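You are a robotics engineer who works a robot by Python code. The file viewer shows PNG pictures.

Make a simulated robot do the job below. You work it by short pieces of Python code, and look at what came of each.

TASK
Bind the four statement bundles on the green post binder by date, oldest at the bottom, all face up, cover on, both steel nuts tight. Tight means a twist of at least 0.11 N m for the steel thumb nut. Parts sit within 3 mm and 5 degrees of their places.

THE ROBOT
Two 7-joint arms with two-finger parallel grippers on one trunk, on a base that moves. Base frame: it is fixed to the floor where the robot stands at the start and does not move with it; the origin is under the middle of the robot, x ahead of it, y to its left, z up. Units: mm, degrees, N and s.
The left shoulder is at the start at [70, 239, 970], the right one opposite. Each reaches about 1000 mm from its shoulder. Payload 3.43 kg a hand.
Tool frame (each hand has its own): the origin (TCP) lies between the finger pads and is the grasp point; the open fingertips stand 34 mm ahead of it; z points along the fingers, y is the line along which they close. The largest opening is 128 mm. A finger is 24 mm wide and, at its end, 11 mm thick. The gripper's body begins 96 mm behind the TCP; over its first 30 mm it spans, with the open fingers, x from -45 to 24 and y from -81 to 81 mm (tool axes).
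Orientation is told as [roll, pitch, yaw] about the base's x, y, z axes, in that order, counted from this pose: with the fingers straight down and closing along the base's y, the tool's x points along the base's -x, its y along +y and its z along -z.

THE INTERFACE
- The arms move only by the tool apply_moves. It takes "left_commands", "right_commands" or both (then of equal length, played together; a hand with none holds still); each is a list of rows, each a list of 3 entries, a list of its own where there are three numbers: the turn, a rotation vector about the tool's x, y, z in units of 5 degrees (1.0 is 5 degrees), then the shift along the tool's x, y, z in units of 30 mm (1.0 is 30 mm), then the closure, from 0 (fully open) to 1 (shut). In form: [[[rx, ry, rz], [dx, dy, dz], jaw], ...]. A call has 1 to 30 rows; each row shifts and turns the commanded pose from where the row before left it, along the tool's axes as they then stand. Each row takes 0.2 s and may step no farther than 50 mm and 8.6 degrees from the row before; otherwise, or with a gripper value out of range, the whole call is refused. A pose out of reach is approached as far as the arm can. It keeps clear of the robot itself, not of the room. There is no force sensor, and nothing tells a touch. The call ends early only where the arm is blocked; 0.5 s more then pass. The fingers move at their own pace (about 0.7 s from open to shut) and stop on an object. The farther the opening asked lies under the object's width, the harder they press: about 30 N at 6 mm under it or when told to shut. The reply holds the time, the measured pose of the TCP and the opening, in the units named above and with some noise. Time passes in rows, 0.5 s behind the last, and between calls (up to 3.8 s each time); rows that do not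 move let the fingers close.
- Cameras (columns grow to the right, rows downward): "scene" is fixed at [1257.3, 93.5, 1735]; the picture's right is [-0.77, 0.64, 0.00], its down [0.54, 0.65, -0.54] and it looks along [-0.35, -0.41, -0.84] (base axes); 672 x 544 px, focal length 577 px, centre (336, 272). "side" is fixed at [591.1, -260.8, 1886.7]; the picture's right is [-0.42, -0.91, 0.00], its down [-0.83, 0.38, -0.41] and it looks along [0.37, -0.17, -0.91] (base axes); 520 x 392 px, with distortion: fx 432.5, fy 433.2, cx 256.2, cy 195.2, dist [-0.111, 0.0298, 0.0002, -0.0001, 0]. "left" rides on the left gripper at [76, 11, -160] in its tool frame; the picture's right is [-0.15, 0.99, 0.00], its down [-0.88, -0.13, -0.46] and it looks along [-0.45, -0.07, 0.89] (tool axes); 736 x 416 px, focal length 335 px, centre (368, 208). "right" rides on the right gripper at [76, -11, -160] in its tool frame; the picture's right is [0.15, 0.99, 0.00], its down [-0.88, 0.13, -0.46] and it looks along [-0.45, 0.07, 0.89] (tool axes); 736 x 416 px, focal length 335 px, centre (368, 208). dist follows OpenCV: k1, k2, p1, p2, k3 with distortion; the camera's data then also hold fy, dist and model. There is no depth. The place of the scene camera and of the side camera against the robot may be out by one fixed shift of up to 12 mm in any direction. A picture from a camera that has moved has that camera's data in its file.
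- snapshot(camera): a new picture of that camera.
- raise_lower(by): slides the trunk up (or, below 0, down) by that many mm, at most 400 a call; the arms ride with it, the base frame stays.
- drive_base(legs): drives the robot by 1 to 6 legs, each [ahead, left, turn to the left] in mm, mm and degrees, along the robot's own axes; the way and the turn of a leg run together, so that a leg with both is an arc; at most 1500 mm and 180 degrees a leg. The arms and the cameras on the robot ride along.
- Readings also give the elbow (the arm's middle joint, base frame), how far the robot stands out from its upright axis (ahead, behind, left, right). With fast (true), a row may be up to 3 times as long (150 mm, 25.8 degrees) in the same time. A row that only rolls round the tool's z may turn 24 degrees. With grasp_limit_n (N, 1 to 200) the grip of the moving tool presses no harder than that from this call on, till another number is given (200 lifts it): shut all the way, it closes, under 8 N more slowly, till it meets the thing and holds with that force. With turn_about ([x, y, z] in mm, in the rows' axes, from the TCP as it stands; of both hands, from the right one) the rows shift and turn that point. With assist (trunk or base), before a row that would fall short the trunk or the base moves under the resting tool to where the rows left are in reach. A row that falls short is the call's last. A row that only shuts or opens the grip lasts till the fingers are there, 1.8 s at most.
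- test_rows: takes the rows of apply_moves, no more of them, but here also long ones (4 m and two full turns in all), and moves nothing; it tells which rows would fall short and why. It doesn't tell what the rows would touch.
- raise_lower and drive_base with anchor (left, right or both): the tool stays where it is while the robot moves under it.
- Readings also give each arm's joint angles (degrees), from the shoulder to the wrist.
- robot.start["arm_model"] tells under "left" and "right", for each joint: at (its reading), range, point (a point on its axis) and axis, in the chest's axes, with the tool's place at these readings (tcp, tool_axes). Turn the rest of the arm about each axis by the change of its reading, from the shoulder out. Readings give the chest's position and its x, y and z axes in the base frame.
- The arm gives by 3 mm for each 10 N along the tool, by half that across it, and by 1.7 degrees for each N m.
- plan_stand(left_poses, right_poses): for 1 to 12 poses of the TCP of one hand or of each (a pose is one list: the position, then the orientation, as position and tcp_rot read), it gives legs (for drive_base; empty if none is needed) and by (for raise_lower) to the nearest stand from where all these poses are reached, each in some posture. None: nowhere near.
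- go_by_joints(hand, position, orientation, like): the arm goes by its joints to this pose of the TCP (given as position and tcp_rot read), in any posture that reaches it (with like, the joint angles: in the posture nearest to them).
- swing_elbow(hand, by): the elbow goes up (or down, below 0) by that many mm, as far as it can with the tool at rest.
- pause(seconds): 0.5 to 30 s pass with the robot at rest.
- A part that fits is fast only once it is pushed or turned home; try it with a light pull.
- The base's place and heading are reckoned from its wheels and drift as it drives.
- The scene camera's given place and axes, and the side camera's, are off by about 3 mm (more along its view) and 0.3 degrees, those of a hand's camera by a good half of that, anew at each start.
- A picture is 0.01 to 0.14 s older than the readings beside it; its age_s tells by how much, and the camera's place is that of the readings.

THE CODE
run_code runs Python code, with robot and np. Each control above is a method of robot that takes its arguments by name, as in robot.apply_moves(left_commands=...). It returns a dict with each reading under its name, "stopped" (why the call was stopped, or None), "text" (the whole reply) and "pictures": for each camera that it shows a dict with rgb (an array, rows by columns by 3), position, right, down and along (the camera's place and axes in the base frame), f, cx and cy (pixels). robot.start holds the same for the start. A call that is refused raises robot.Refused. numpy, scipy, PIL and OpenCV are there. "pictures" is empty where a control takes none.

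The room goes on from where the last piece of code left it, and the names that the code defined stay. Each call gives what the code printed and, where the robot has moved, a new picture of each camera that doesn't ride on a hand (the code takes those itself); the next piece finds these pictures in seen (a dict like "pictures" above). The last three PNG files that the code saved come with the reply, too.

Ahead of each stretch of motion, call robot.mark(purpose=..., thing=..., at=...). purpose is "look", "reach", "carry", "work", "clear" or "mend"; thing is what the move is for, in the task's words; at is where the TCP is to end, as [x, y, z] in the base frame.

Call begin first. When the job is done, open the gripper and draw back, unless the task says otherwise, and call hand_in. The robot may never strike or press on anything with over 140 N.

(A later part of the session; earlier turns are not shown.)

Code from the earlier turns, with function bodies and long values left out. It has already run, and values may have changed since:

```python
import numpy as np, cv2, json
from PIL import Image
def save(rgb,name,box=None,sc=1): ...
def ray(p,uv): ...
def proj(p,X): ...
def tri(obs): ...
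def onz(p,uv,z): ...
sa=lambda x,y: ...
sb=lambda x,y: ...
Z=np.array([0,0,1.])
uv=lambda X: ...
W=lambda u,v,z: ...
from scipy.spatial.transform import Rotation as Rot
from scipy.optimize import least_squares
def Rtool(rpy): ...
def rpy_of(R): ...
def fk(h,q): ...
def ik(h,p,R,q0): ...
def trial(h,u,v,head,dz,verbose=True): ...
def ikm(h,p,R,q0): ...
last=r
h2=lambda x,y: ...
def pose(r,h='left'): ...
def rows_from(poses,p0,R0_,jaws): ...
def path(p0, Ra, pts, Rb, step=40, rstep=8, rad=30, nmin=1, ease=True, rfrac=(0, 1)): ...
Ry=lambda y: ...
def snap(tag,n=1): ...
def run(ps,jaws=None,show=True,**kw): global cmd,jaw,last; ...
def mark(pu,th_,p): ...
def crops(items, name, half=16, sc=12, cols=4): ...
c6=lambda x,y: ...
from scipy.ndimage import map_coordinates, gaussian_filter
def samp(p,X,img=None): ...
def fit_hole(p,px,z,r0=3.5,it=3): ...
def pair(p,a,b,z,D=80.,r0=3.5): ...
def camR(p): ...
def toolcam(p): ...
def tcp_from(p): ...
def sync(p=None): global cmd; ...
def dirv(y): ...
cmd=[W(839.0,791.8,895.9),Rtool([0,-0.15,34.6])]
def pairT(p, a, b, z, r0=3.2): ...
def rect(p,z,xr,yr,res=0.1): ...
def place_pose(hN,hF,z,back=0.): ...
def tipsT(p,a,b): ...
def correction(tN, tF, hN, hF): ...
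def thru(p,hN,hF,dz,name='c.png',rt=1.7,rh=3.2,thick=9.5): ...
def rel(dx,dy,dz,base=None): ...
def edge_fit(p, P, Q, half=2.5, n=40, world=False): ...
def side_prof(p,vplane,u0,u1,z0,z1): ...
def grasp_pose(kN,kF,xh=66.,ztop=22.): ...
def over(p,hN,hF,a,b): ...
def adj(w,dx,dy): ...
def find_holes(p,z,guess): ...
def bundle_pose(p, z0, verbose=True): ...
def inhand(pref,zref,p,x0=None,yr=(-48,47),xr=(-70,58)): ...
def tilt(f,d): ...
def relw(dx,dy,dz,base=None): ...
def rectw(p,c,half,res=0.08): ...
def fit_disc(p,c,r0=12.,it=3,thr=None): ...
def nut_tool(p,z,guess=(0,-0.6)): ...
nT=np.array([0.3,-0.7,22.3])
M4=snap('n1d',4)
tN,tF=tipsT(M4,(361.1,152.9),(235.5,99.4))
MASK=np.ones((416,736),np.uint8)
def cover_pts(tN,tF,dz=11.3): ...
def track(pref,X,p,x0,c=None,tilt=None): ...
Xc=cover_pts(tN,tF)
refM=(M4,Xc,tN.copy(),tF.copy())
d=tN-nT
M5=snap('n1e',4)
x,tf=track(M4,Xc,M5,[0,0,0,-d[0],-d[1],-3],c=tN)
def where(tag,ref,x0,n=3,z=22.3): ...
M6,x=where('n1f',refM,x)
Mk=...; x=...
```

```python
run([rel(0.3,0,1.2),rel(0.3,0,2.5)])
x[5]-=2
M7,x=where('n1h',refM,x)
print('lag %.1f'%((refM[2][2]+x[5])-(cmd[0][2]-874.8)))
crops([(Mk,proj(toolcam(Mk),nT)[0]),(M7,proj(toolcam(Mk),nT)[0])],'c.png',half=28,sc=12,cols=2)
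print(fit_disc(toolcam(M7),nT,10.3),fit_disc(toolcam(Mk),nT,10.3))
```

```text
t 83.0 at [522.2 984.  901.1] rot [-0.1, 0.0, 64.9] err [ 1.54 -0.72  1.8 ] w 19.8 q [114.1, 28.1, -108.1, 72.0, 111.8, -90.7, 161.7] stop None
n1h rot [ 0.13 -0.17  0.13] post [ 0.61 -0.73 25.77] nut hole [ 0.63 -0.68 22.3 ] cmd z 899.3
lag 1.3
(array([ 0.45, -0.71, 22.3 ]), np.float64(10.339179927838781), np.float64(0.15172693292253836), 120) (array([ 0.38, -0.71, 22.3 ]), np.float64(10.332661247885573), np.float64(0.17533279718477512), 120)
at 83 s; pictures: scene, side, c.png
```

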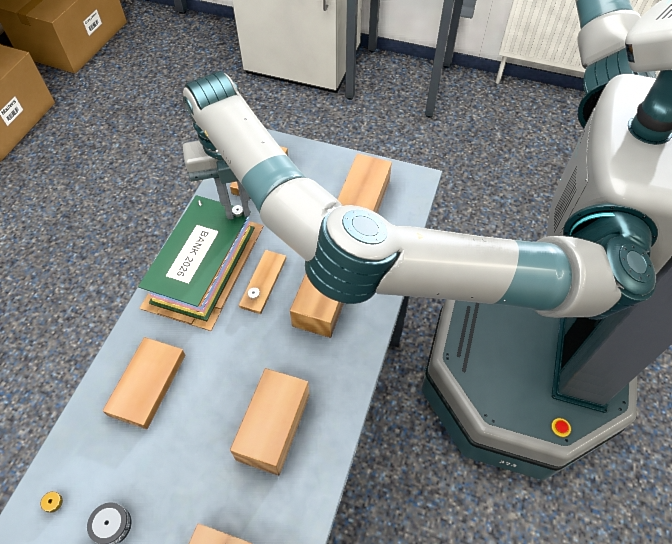

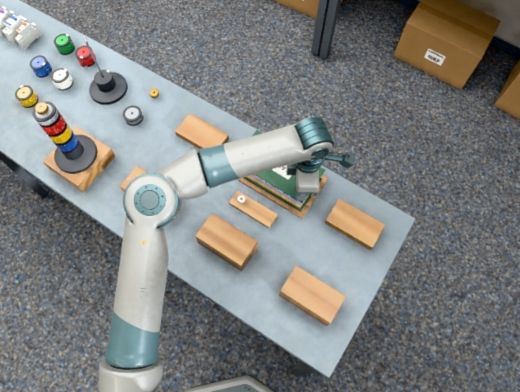

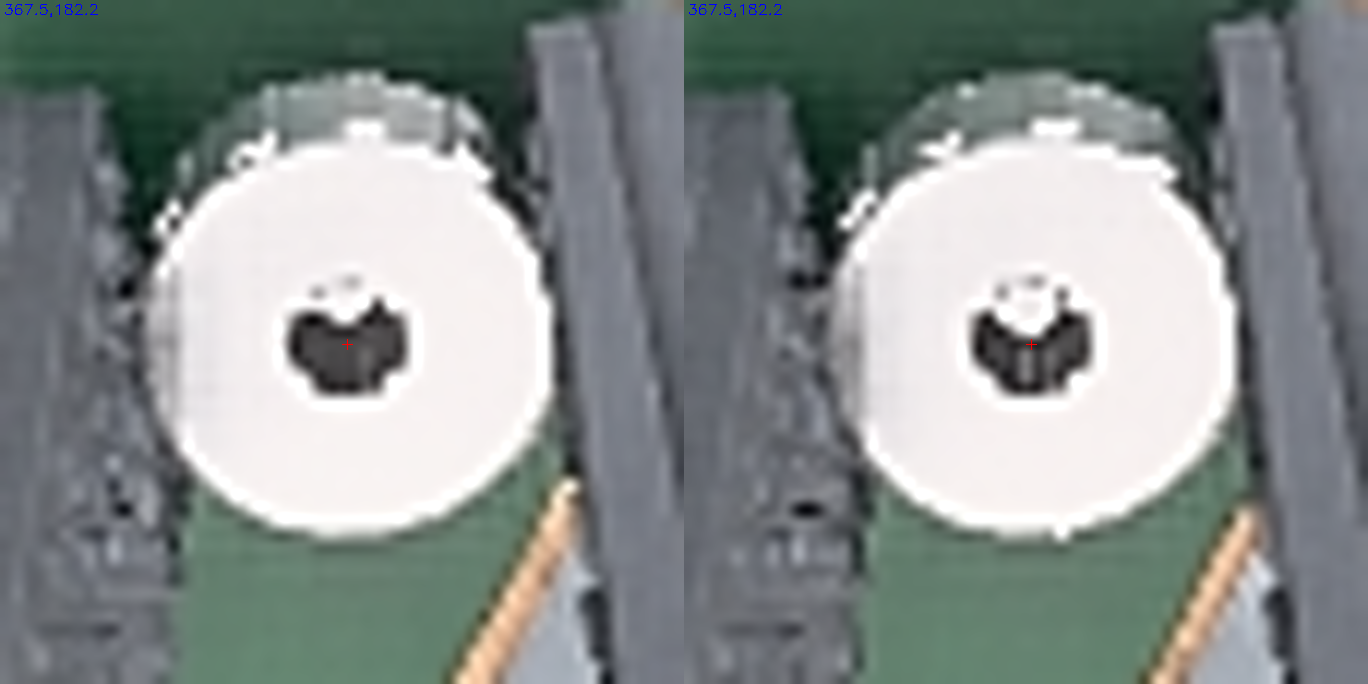

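```python
def turn(deg,dz=0.,step=15.,dxy=(0,0)):
    n=int(np.ceil(abs(deg)/step));b=[cmd[0].copy(),cmd[1].copy()]
    sh=b[1]@np.array([dxy[0],dxy[1],0.])
    return [(b[0]+(sh-dz*Z)*(i+1)/n,b[1]@Rot.from_euler('z',deg*(i+1)/n,degrees=True).as_matrix()) for i in range(n)]
def yawlag(): 
    return (last['left_tcp_rot'][2]-rpy_of(cmd[1])[2]+180)%360-180
def nutrow(ps,name='c.png',cols=4):
    tiles=[]
    for p in ps:
        im=rect(p,22.3,(-13,17),(-15.7,14.3),0.085).copy();cv2.putText(im,p['tag'],(3,16),0,0.6,(255,0,0),2);tiles.append(im)
    while len(tiles)%cols: tiles.append(np.zeros_like(tiles[0]))
    Image.fromarray(np.vstack([np.hstack(tiles[i:i+cols]) for i in range(0,len(tiles),cols)])).save(name)
mark('work','first steel thumb nut',cmd[0])
print('yaw lag before',yawlag())
run(turn(105,0.3));print('yaw lag %.2f'%yawlag())
S1=snap('t105',4);save(S1['rgb'],'l1.png',None,2)
nutrow([M6,M7,S1],cols=3)
```

```text
yaw lag before -0.09999999999999432
t 84.9 at [520.95 984.86 900.9 ] rot [-0.1, 0.0, -39.8] err [0.29 0.14 1.9 ] w 19.7 q [109.0, 29.1, -98.1, 71.8, 105.2, -96.1, 58.7] stop None
yaw lag 0.20
at 85 s; pictures: scene, side, l1.png, c.png
```

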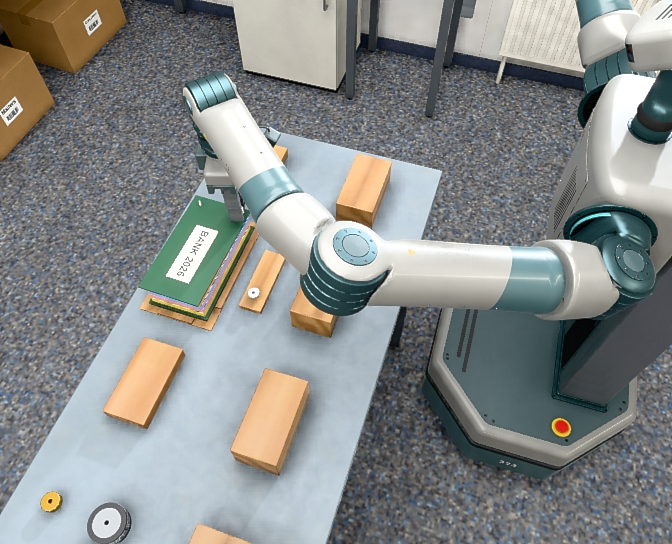

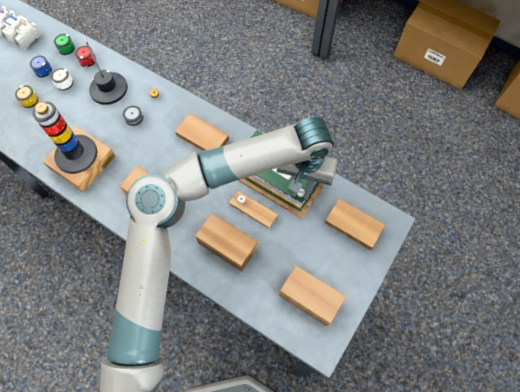

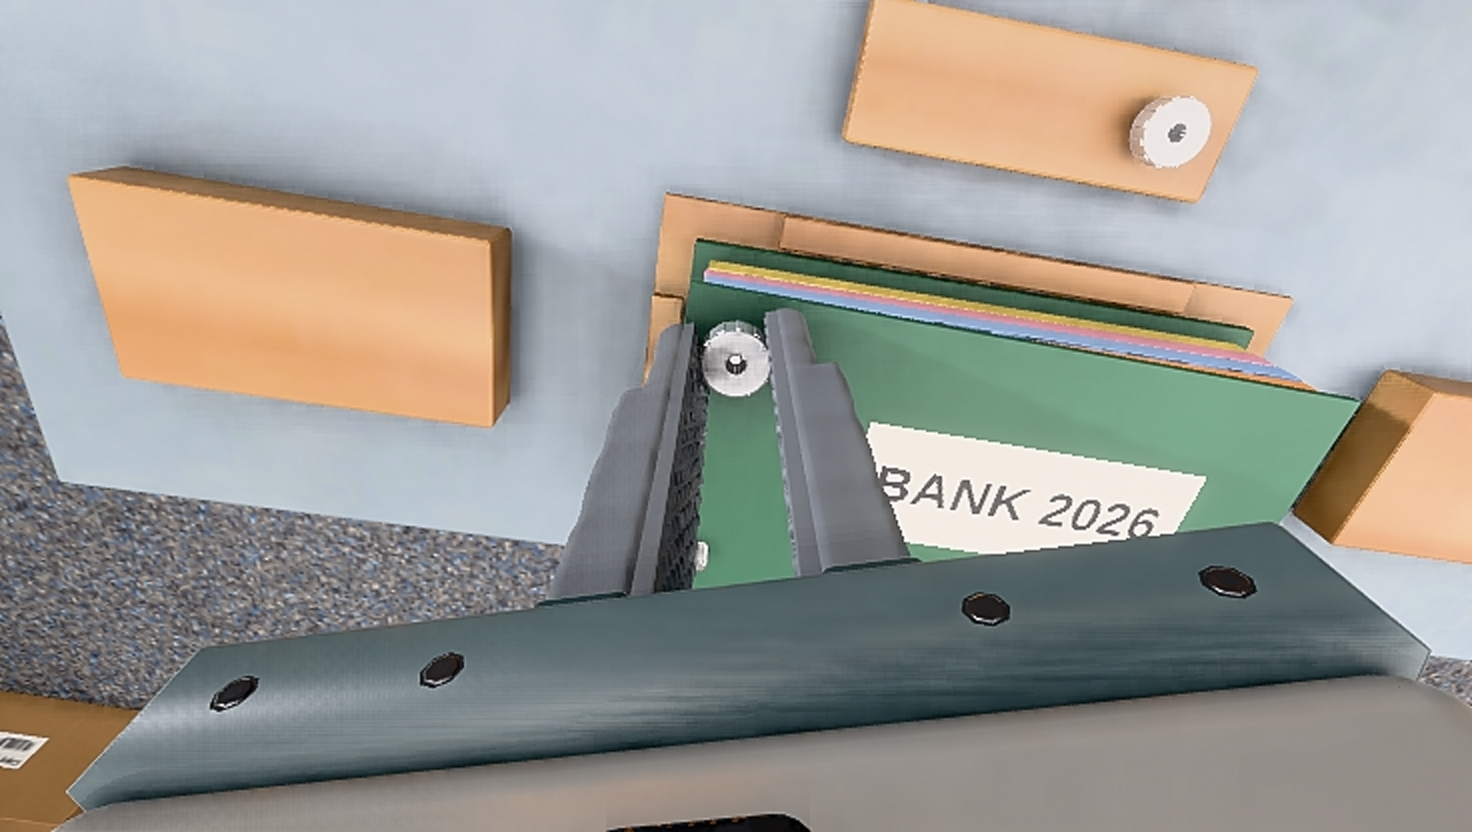

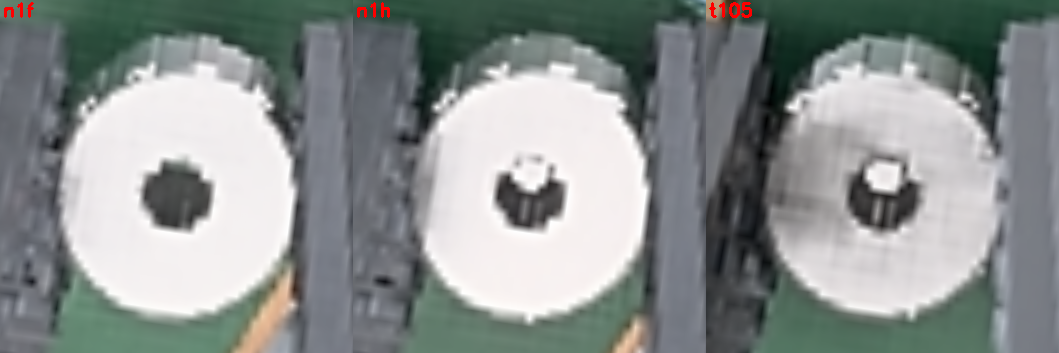

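```python
run(turn(105,0.3));print('yaw lag %.2f'%yawlag())
S2=snap('t210',4);save(S2['rgb'],'l1.png',None,2)
nutrow([M7,S1,S2],cols=3)
```

```text
t 86.9 at [520.71 984.48 900.6 ] rot [-0.2, -0.1, -145.0] err [ 0.05 -0.24  1.9 ] w 19.6 q [105.6, 29.2, -91.2, 71.4, 101.1, -100.2, -45.8] stop None
yaw lag 0.00
at 87 s; pictures: scene, side, l1.png, c.png
```

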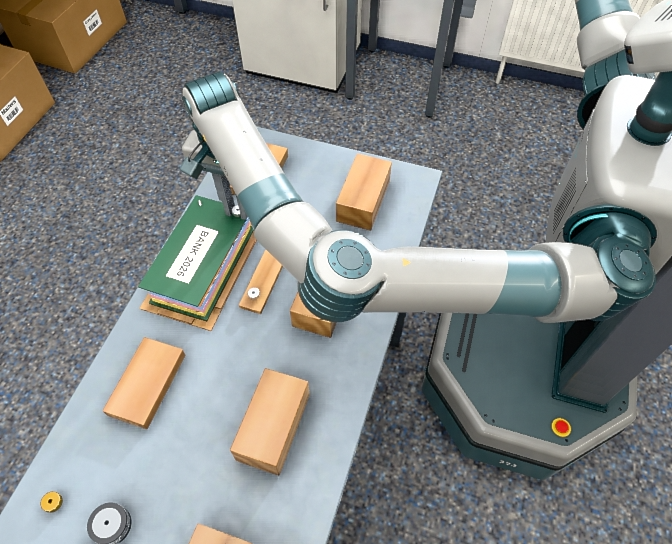

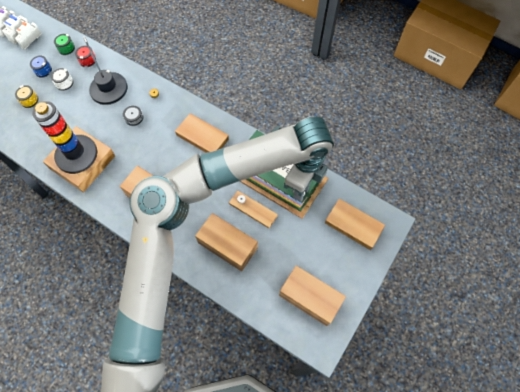

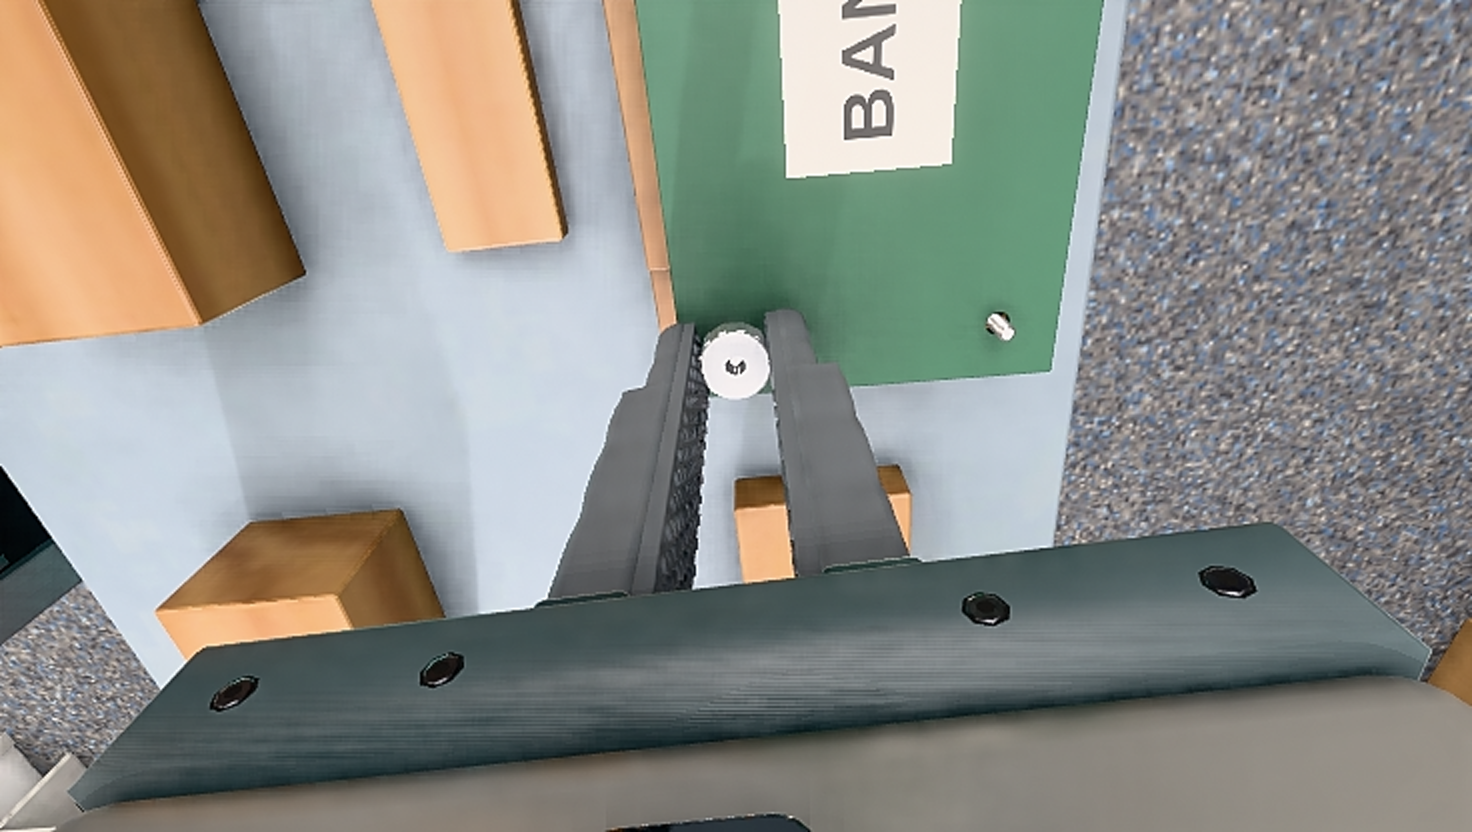

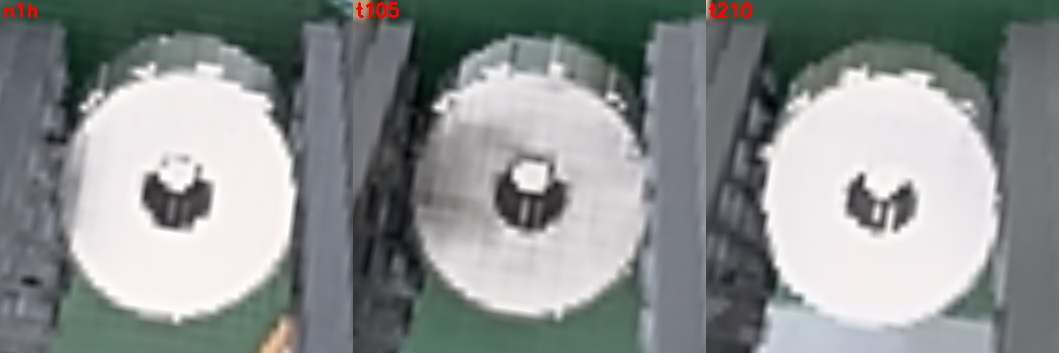

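```python
ps=turn(112,0.3)
print(robot.test_rows(left_commands=rows_from(ps,*cmd,[1]*99))['text'])
run(ps);print('yaw lag %.2f'%yawlag())
S3=snap('t322',4);save(S3['rgb'],'l1.png',None,2)
nutrow([M7,S1,S2,S3],cols=4)
```

```text
every row is in reach
t 89.0 at [520.59 984.87 899.7 ] rot [0.0, -0.2, 103.0] err [-0.07  0.15  1.3 ] w 19.0 q [102.7, 29.1, -86.4, 71.6, 97.5, -102.9, -157.2] stop None
yaw lag 0.00
at 89 s; pictures: scene, side, l1.png, c.png
```

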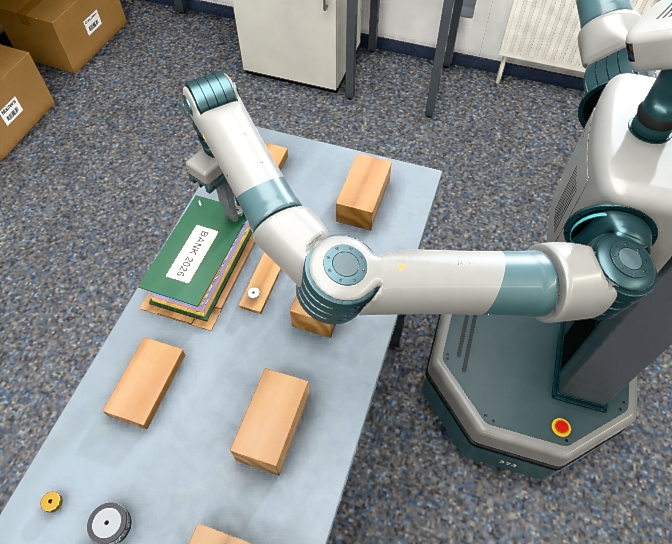

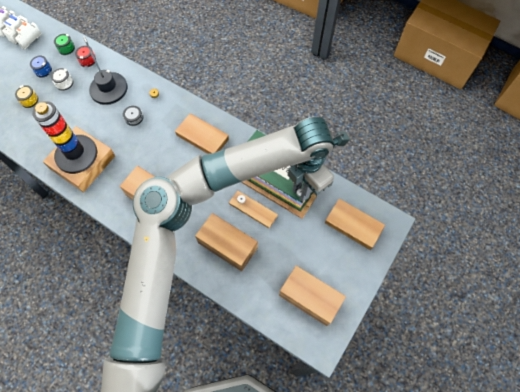

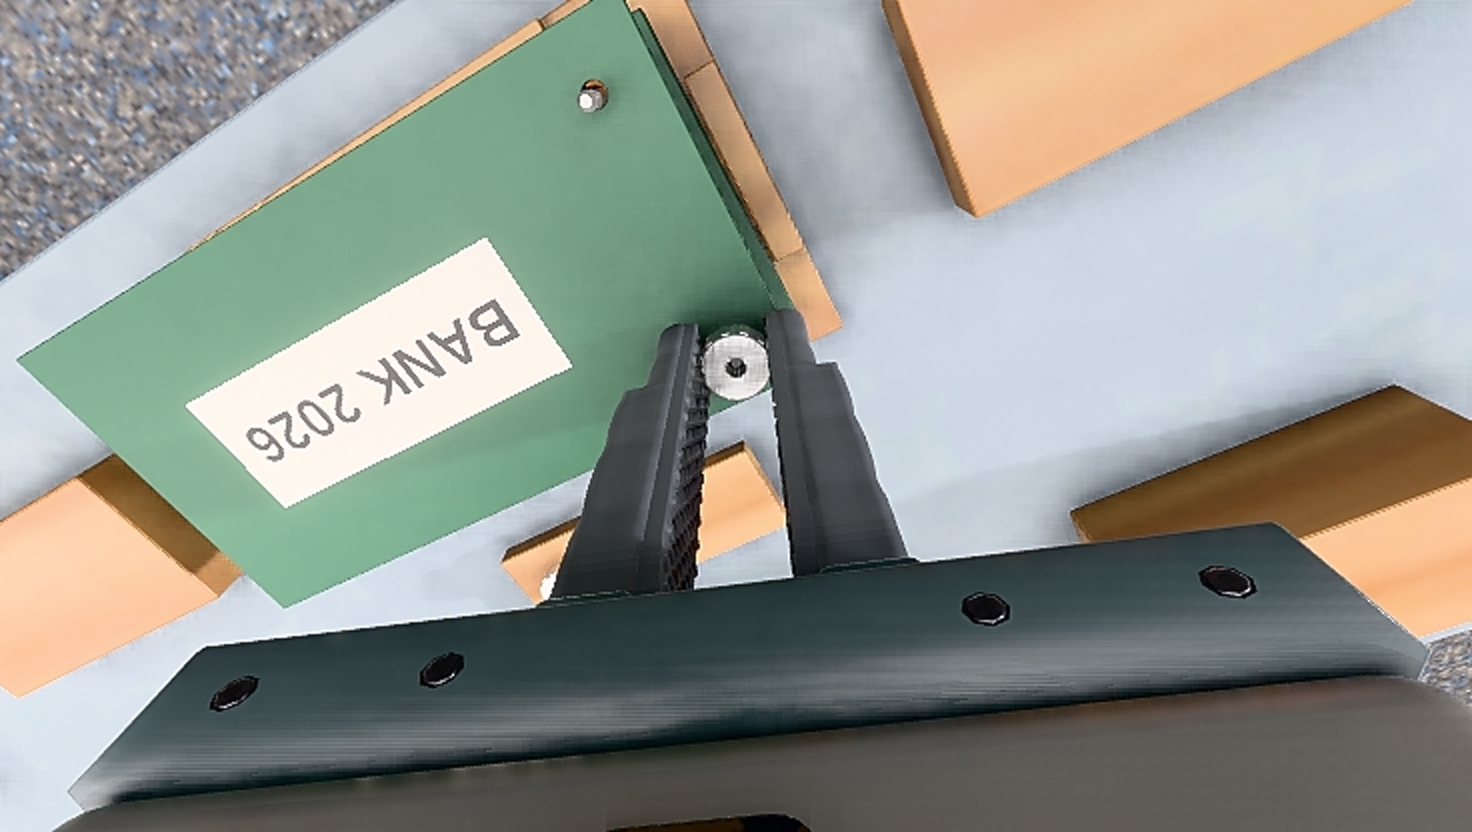

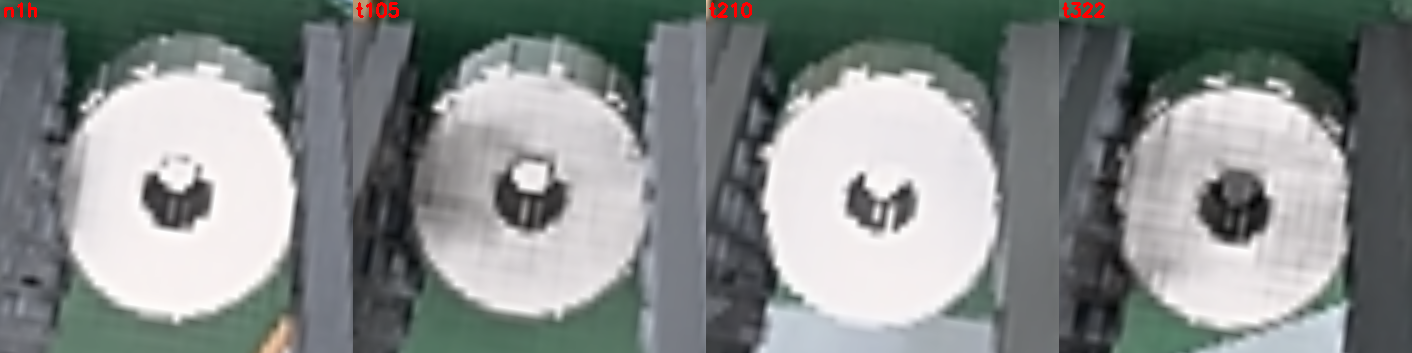

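```python
run(turn(10,0,step=5));print('yaw lag %.2f'%yawlag())
S4=snap('t332',6)
S3b=S3
def polar(p,c,z=22.3,r0=8.5,r1=12.5):
    an=np.radians(np.arange(-80,80,0.125));rr=np.arange(r1,r0,-0.025)
    X=np.stack([c[0]+rr[:,None]*np.cos(an),c[1]+rr[:,None]*np.sin(an),z+0*rr[:,None]*an],-1)
    im=samp(toolcam(p),X).astype(np.uint8).copy()
    for k in range(0,1280,80): im[-14:,k]=(255,0,0)
    cv2.putText(im,p['tag'],(3,16),0,0.6,(255,0,0),2)
    return im
def polars(ps,name='c.png'):
    ims=[]
    for p in ps:
        c,r,e,n=fit_disc(toolcam(p),[0,-0.7,22.3],10.3);print(p['tag'],c,'%.2f %.2f'%(r,e));ims.append(polar(p,c))
    Image.fromarray(np.vstack(ims)).save(name)
polars([M6,M7,S1,S2,S3,S4])
nutrow([S2,S3,S4],'d.png',cols=3)
```

```text
t 89.8 at [520.67 984.93 899.7 ] rot [0.0, -0.2, 93.1] err [0.01 0.2  1.3 ] w 19.0 q [102.3, 29.1, -85.6, 71.6, 97.0, -103.3, -167.0] stop None
yaw lag 0.10
n1f [ 0.39 -0.68 22.3 ] 10.25 0.15
n1h [ 0.45 -0.72 22.3 ] 10.34 0.15
t105 [ 0.52 -0.72 22.3 ] 10.27 0.14
t210 [-0.11 -1.09 22.3 ] 10.52 0.19
t322 [-0.59 -0.7  22.3 ] 10.17 0.10
t332 [-0.6  -0.71 22.3 ] 10.18 0.10
at 90 s; pictures: scene, side, c.png, d.png
```

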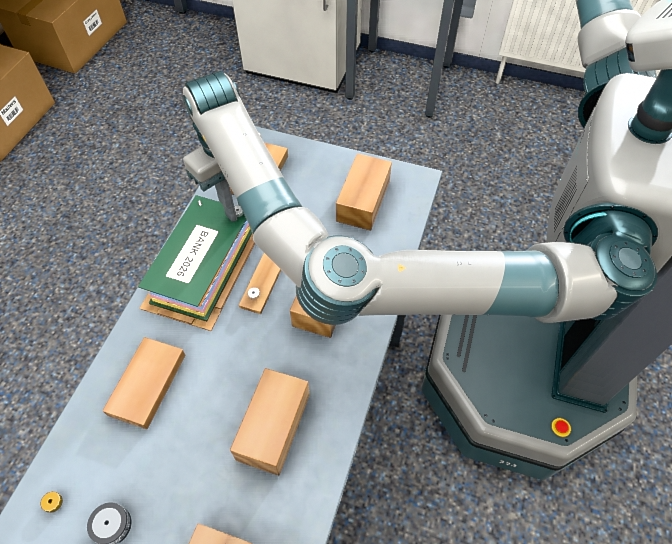

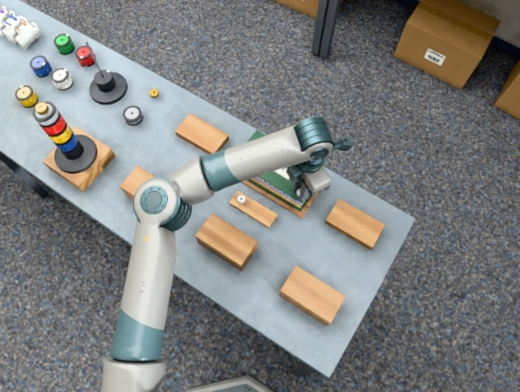

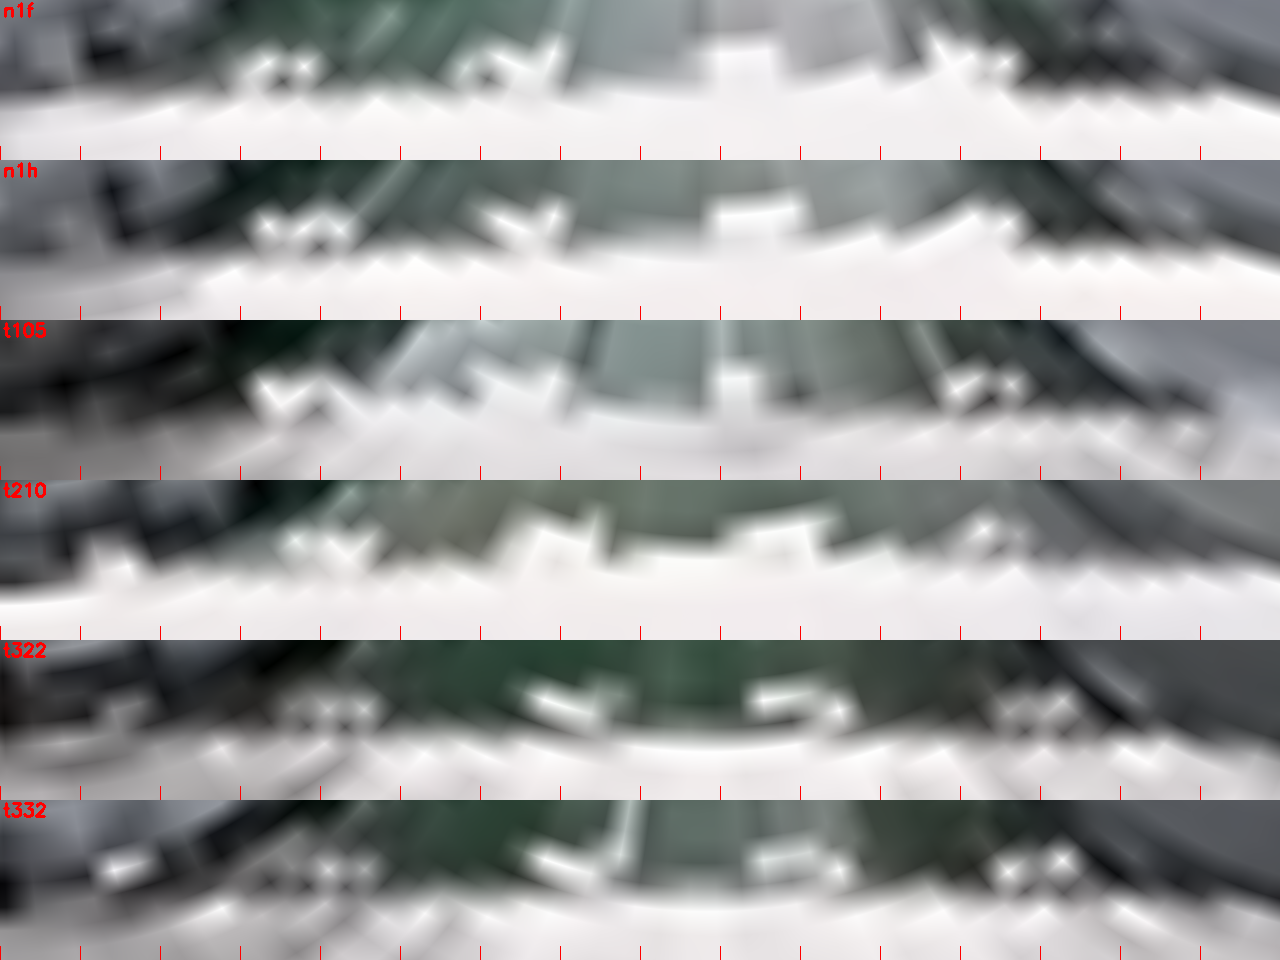

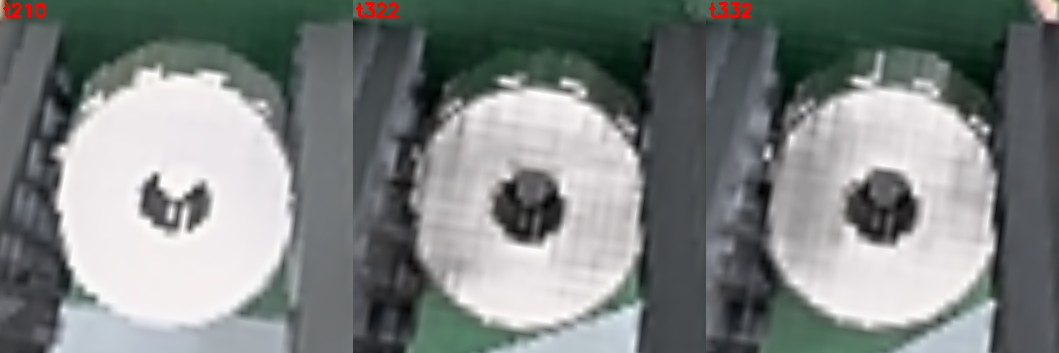

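```python
def locate(p,ref,show=True):
    pr,Xc,t1,t2=ref
    p0_,R0__=tcp_from(pr);p1,R1=tcp_from(p)
    w=Rot.from_matrix(R1.T@R0__).as_rotvec(degrees=True);tt=R1.T@(p0_+R0__@t1-p1)
    x,tf=track(pr,Xc,p,np.r_[w,tt-t1],c=t1)
    if show: print(p['tag'],'rot',x[:3],'post',tf(t1),'other',tf(t2))
    return tf(t1),tf(t2)
def nut_depth(p,post):
    t=toolcam(p);c,r,e,n=fit_disc(t,onz(t,proj(t,post-[0,0,3])[0],22.3),10.3)
    q=proj(t,c)[0];o,d=ray(t,q);X=o+d*(post[0]-o[0])/d[0]
    print('   nut top if on the post axis',X,'tip below top %.2f'%(post[2]-X[2]));return X
for p in (M7,S1,S2,S3,S4):
    a_,b_=locate(p,refM);nut_depth(p,a_)
mark('work','first steel thumb nut',cmd[0])
JO=1-34/128
run([rel(0,0,-1.3),rel(0,0,-2.5)],[JO,JO])
S5=snap('open1',4);a_,b_=locate(S5,refM);nut_depth(S5,a_)
nutrow([S4,S5],'d.png',cols=2)
```

```text
n1h rot [ 0.08 -0.18  0.13] post [ 0.63 -0.74 25.68] other [ 43.63 -68.2   25.72]
   nut top if on the post axis [ 0.63 -0.69 21.87] tip below top 3.82
t105 rot [   0.03    0.27 -104.37] post [ 2.03 -0.59 23.38] other [-74.05 -25.34  23.45]
   nut top if on the post axis [ 2.03 -0.51 18.68] tip below top 4.70
t210 rot [  1.32   0.77 150.05] post [ 0.43 -0.2  27.07] other [-2.99 79.72 26.72]
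   nut top if on the post axis [ 0.43 -1.01 21.02] tip below top 6.06
t322 rot [ 0.25  0.41 38.4 ] post [-0.32 -0.7  24.34] other [ 75.22 -27.03  23.69]
   nut top if on the post axis [-0.32 -0.66 21.64] tip below top 2.70
t332 rot [ 0.54  0.46 28.55] post [-0.53 -0.85 25.11] other [ 69.4  -39.7   24.14]
   nut top if on the post axis [-0.53 -0.69 22.13] tip below top 2.98
t 90.5 at [522.02 984.48 901.9 ] rot [0.0, -0.2, 93.1] err [ 1.36 -0.25  1.  ] w 33.8 q [102.4, 29.1, -85.6, 71.6, 97.1, -103.4, -167.1] stop None
open1 rot [ 0.52  0.56 28.32] post [ 0.19  0.12 25.68] other [ 69.95 -39.02  24.61]
   nut top if on the post axis [ 0.19  0.19 22.77] tip below top 2.90
at 91 s; pictures: scene, side, d.png
```

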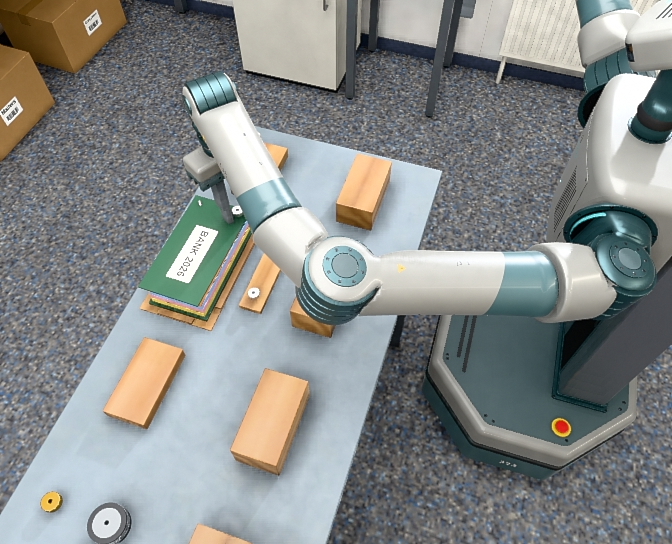

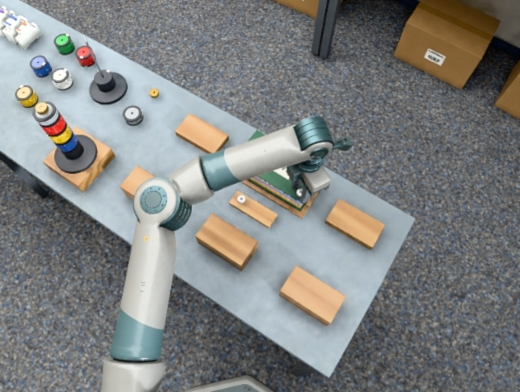

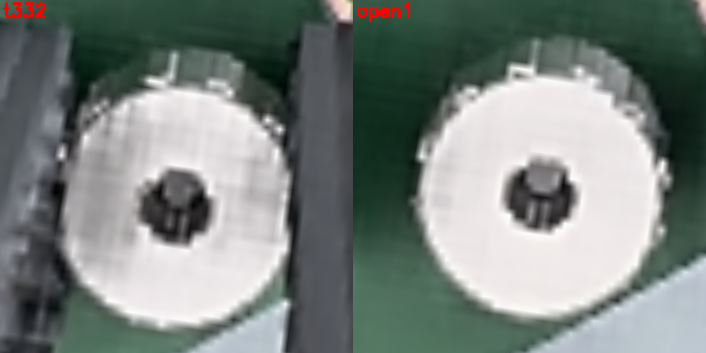

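```python
ps=turn(-328,0,step=23.5)
print(robot.test_rows(left_commands=rows_from(ps,*cmd,[JO]*99))['text'])
run(ps)
S6=snap('back1',4);a_,b_=locate(S6,refM);nut_depth(S6,a_)
nutrow([M7,S5,S6],'d.png',cols=3)
```

```text
every row is in reach
t 93.9 at [522.14 983.73 901.9 ] rot [-0.2, -0.3, 61.2] err [ 1.48 -1.    1.  ] w 33.8 q [113.6, 28.1, -106.6, 71.9, 110.7, -91.9, 158.4] stop None
back1 rot [-0.23 -0.28 -3.88] post [ 0.33 -1.32 26.88] other [ 38.51 -71.62  27.35]
   nut top if on the post axis [ 0.33 -1.09 23.46] tip below top 3.42
at 94 s; pictures: scene, side, d.png
```

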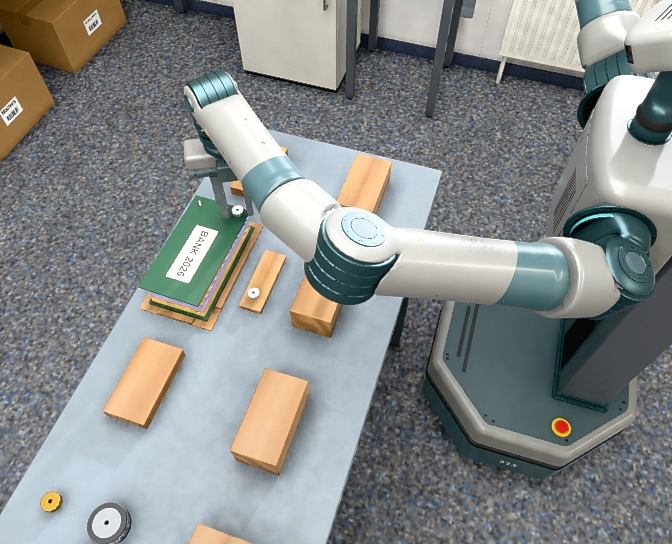

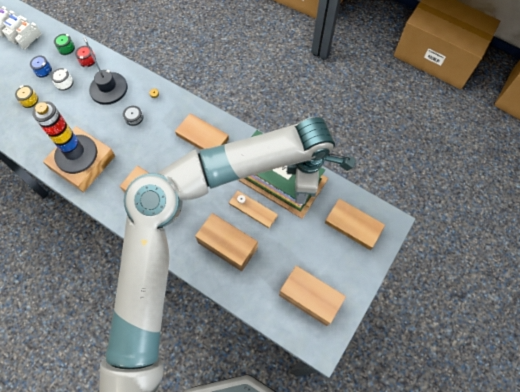

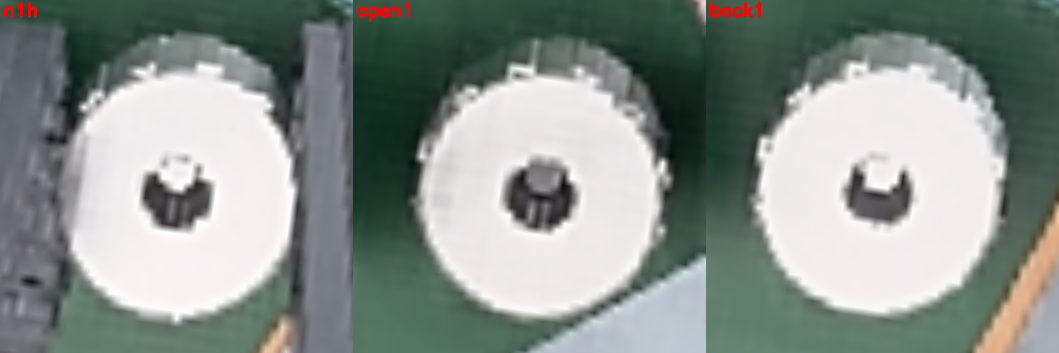

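```python
def ribphase(p):
    t=toolcam(p);c,r,e,n=fit_disc(t,[0,-0.7,22.3],10.3)
    an=np.radians(np.arange(-45,45,0.5));rr=np.arange(10.6,11.5,0.1)
    X=np.stack([c[0]+rr[:,None]*np.cos(an),c[1]+rr[:,None]*np.sin(an),22.3+0*rr[:,None]*an],-1)
    g=samp(t,X).min(2).mean(0);g=g-gaussian_filter(g,30,mode='nearest')
    h=(g*np.hanning(len(g))**0.5*np.exp(12j*an)).sum()
    return np.degrees(np.angle(h))/12%30,abs(h)/len(g)
print([(p['tag'],np.round(ribphase(p),1).tolist()) for p in (M6,M7,S1,S2,S3,S4,S5,S6)])
run([rel(0,-0.3,0.8),rel(0,-0.3,0.8)],[0.78,1.0])
G=[snap('grip2',4)];ph=ribphase(G[0]);print(ph)
for k in range(3):
    run(turn(105,0.3));G.append(snap('s2_%d'%(105*(k+1)),4));p2=ribphase(G[-1]);dph=(p2[0]-ph[0]+15)%30-15
    print('yaw lag %.2f'%yawlag(),'phase',np.round(p2,1),'d %.1f'%dph);ph=p2
    if abs(dph)>3.5: break
polars(G);nutrow(G,'d.png',cols=4)
```

```text
[('n1f', [13.8, 12.6]), ('n1h', [15.4, 14.6]), ('t105', [13.3, 10.7]), ('t210', [18.6, 16.3]), ('t322', [21.0, 18.0]), ('t332', [21.4, 17.3]), ('open1', [21.3, 16.1]), ('back1', [19.6, 11.8])]
t 95.2 at [521.28 983.77 901.9 ] rot [-0.1, 0.0, 61.2] err [ 0.48 -1.21  1.8 ] w 20.2 q [113.5, 28.3, -106.4, 71.9, 110.8, -91.7, 158.2] stop None
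(np.float64(20.960199647400856), np.float64(12.374559383855855))
t 97.3 at [521.53 984.88 902.  ] rot [0.1, 0.0, -43.9] err [ 0.73 -0.11  2.2 ] w 19.1 q [108.6, 29.0, -97.0, 71.5, 104.6, -96.9, 54.6] stop None
yaw lag 0.10 phase [ 8.1 11.3] d -12.9
grip2 [ 0.49 -0.62 22.3 ] 10.25 0.14
s2_105 [ 1.83 -0.71 22.3 ] 10.21 0.14
at 97 s; pictures: scene, side, c.png, d.png
```

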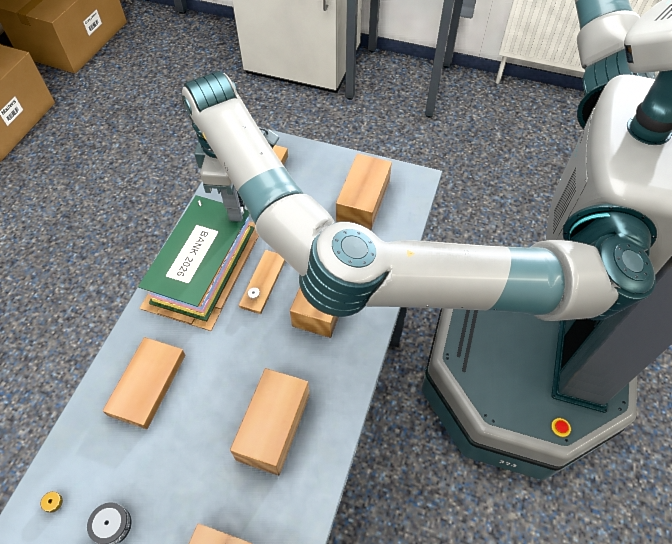

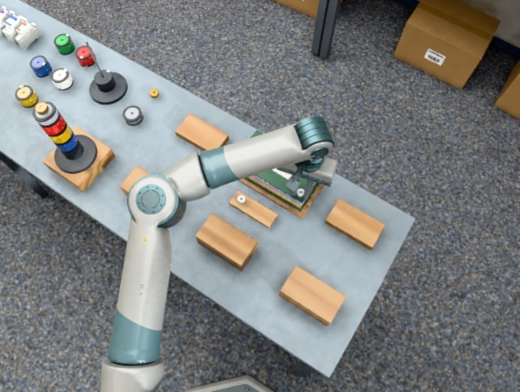

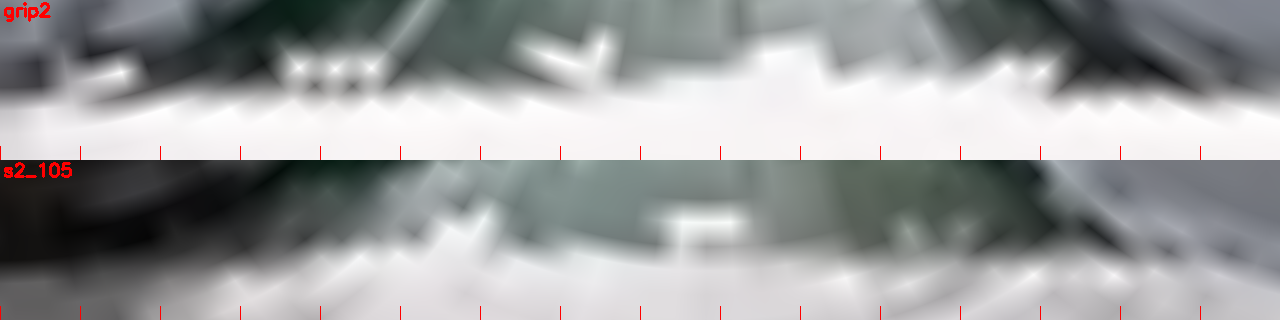

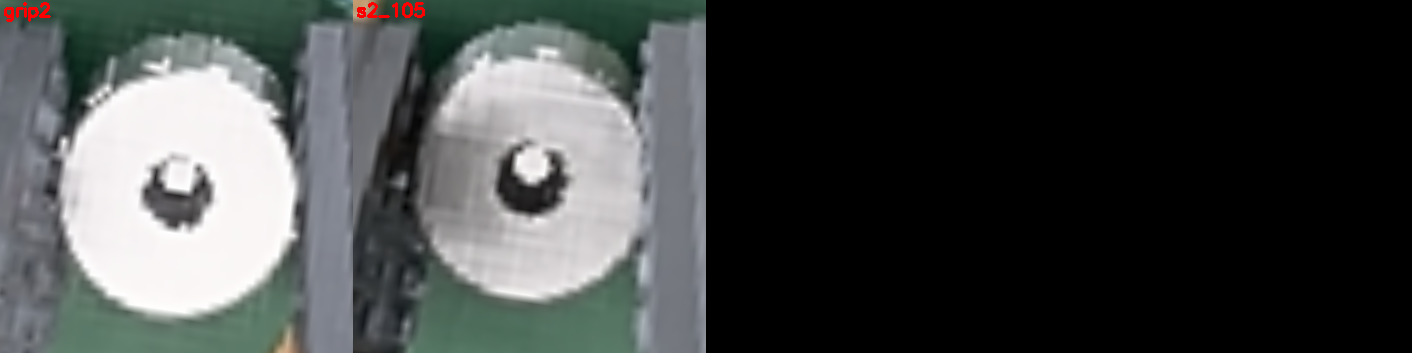

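```python
for k in range(1,3):
    run(turn(105,0.3));G.append(snap('s2_%d'%(105*(k+1)),4));p2=ribphase(G[-1]);dph=(p2[0]-ph[0]+15)%30-15
    print('yaw lag %.2f'%yawlag(),'phase',np.round(p2,1),'d %.1f'%dph);ph=p2
    if abs(dph)>3.5: break
polars(G);nutrow(G,'d.png',cols=4);save(G[-1]['rgb'],'l1.png',None,2)
```

```text
t 99.3 at [519.85 984.17 901.  ] rot [0.0, -0.1, -149.0] err [-0.96 -0.82  1.5 ] w 19.1 q [105.5, 29.3, -91.4, 71.7, 101.0, -99.9, -49.6] stop None
yaw lag -0.00 phase [ 9.3 16.9] d 1.2
t 101.2 at [521.99 984.34 901.  ] rot [-0.1, -0.3, 106.1] err [ 1.18 -0.65  1.8 ] w 19.1 q [103.2, 29.1, -86.7, 71.4, 98.0, -103.0, -154.3] stop None
yaw lag 0.10 phase [ 8.2 14.3] d -1.2
grip2 [ 0.49 -0.62 22.3 ] 10.25 0.14
s2_105 [ 1.83 -0.71 22.3 ] 10.21 0.14
s2_210 [ 1.42 -0.91 22.3 ] 10.40 0.20
s2_315 [ 1.63 -0.61 22.3 ] 10.07 0.11
at 101 s; pictures: scene, side, c.png, d.png, l1.png
```

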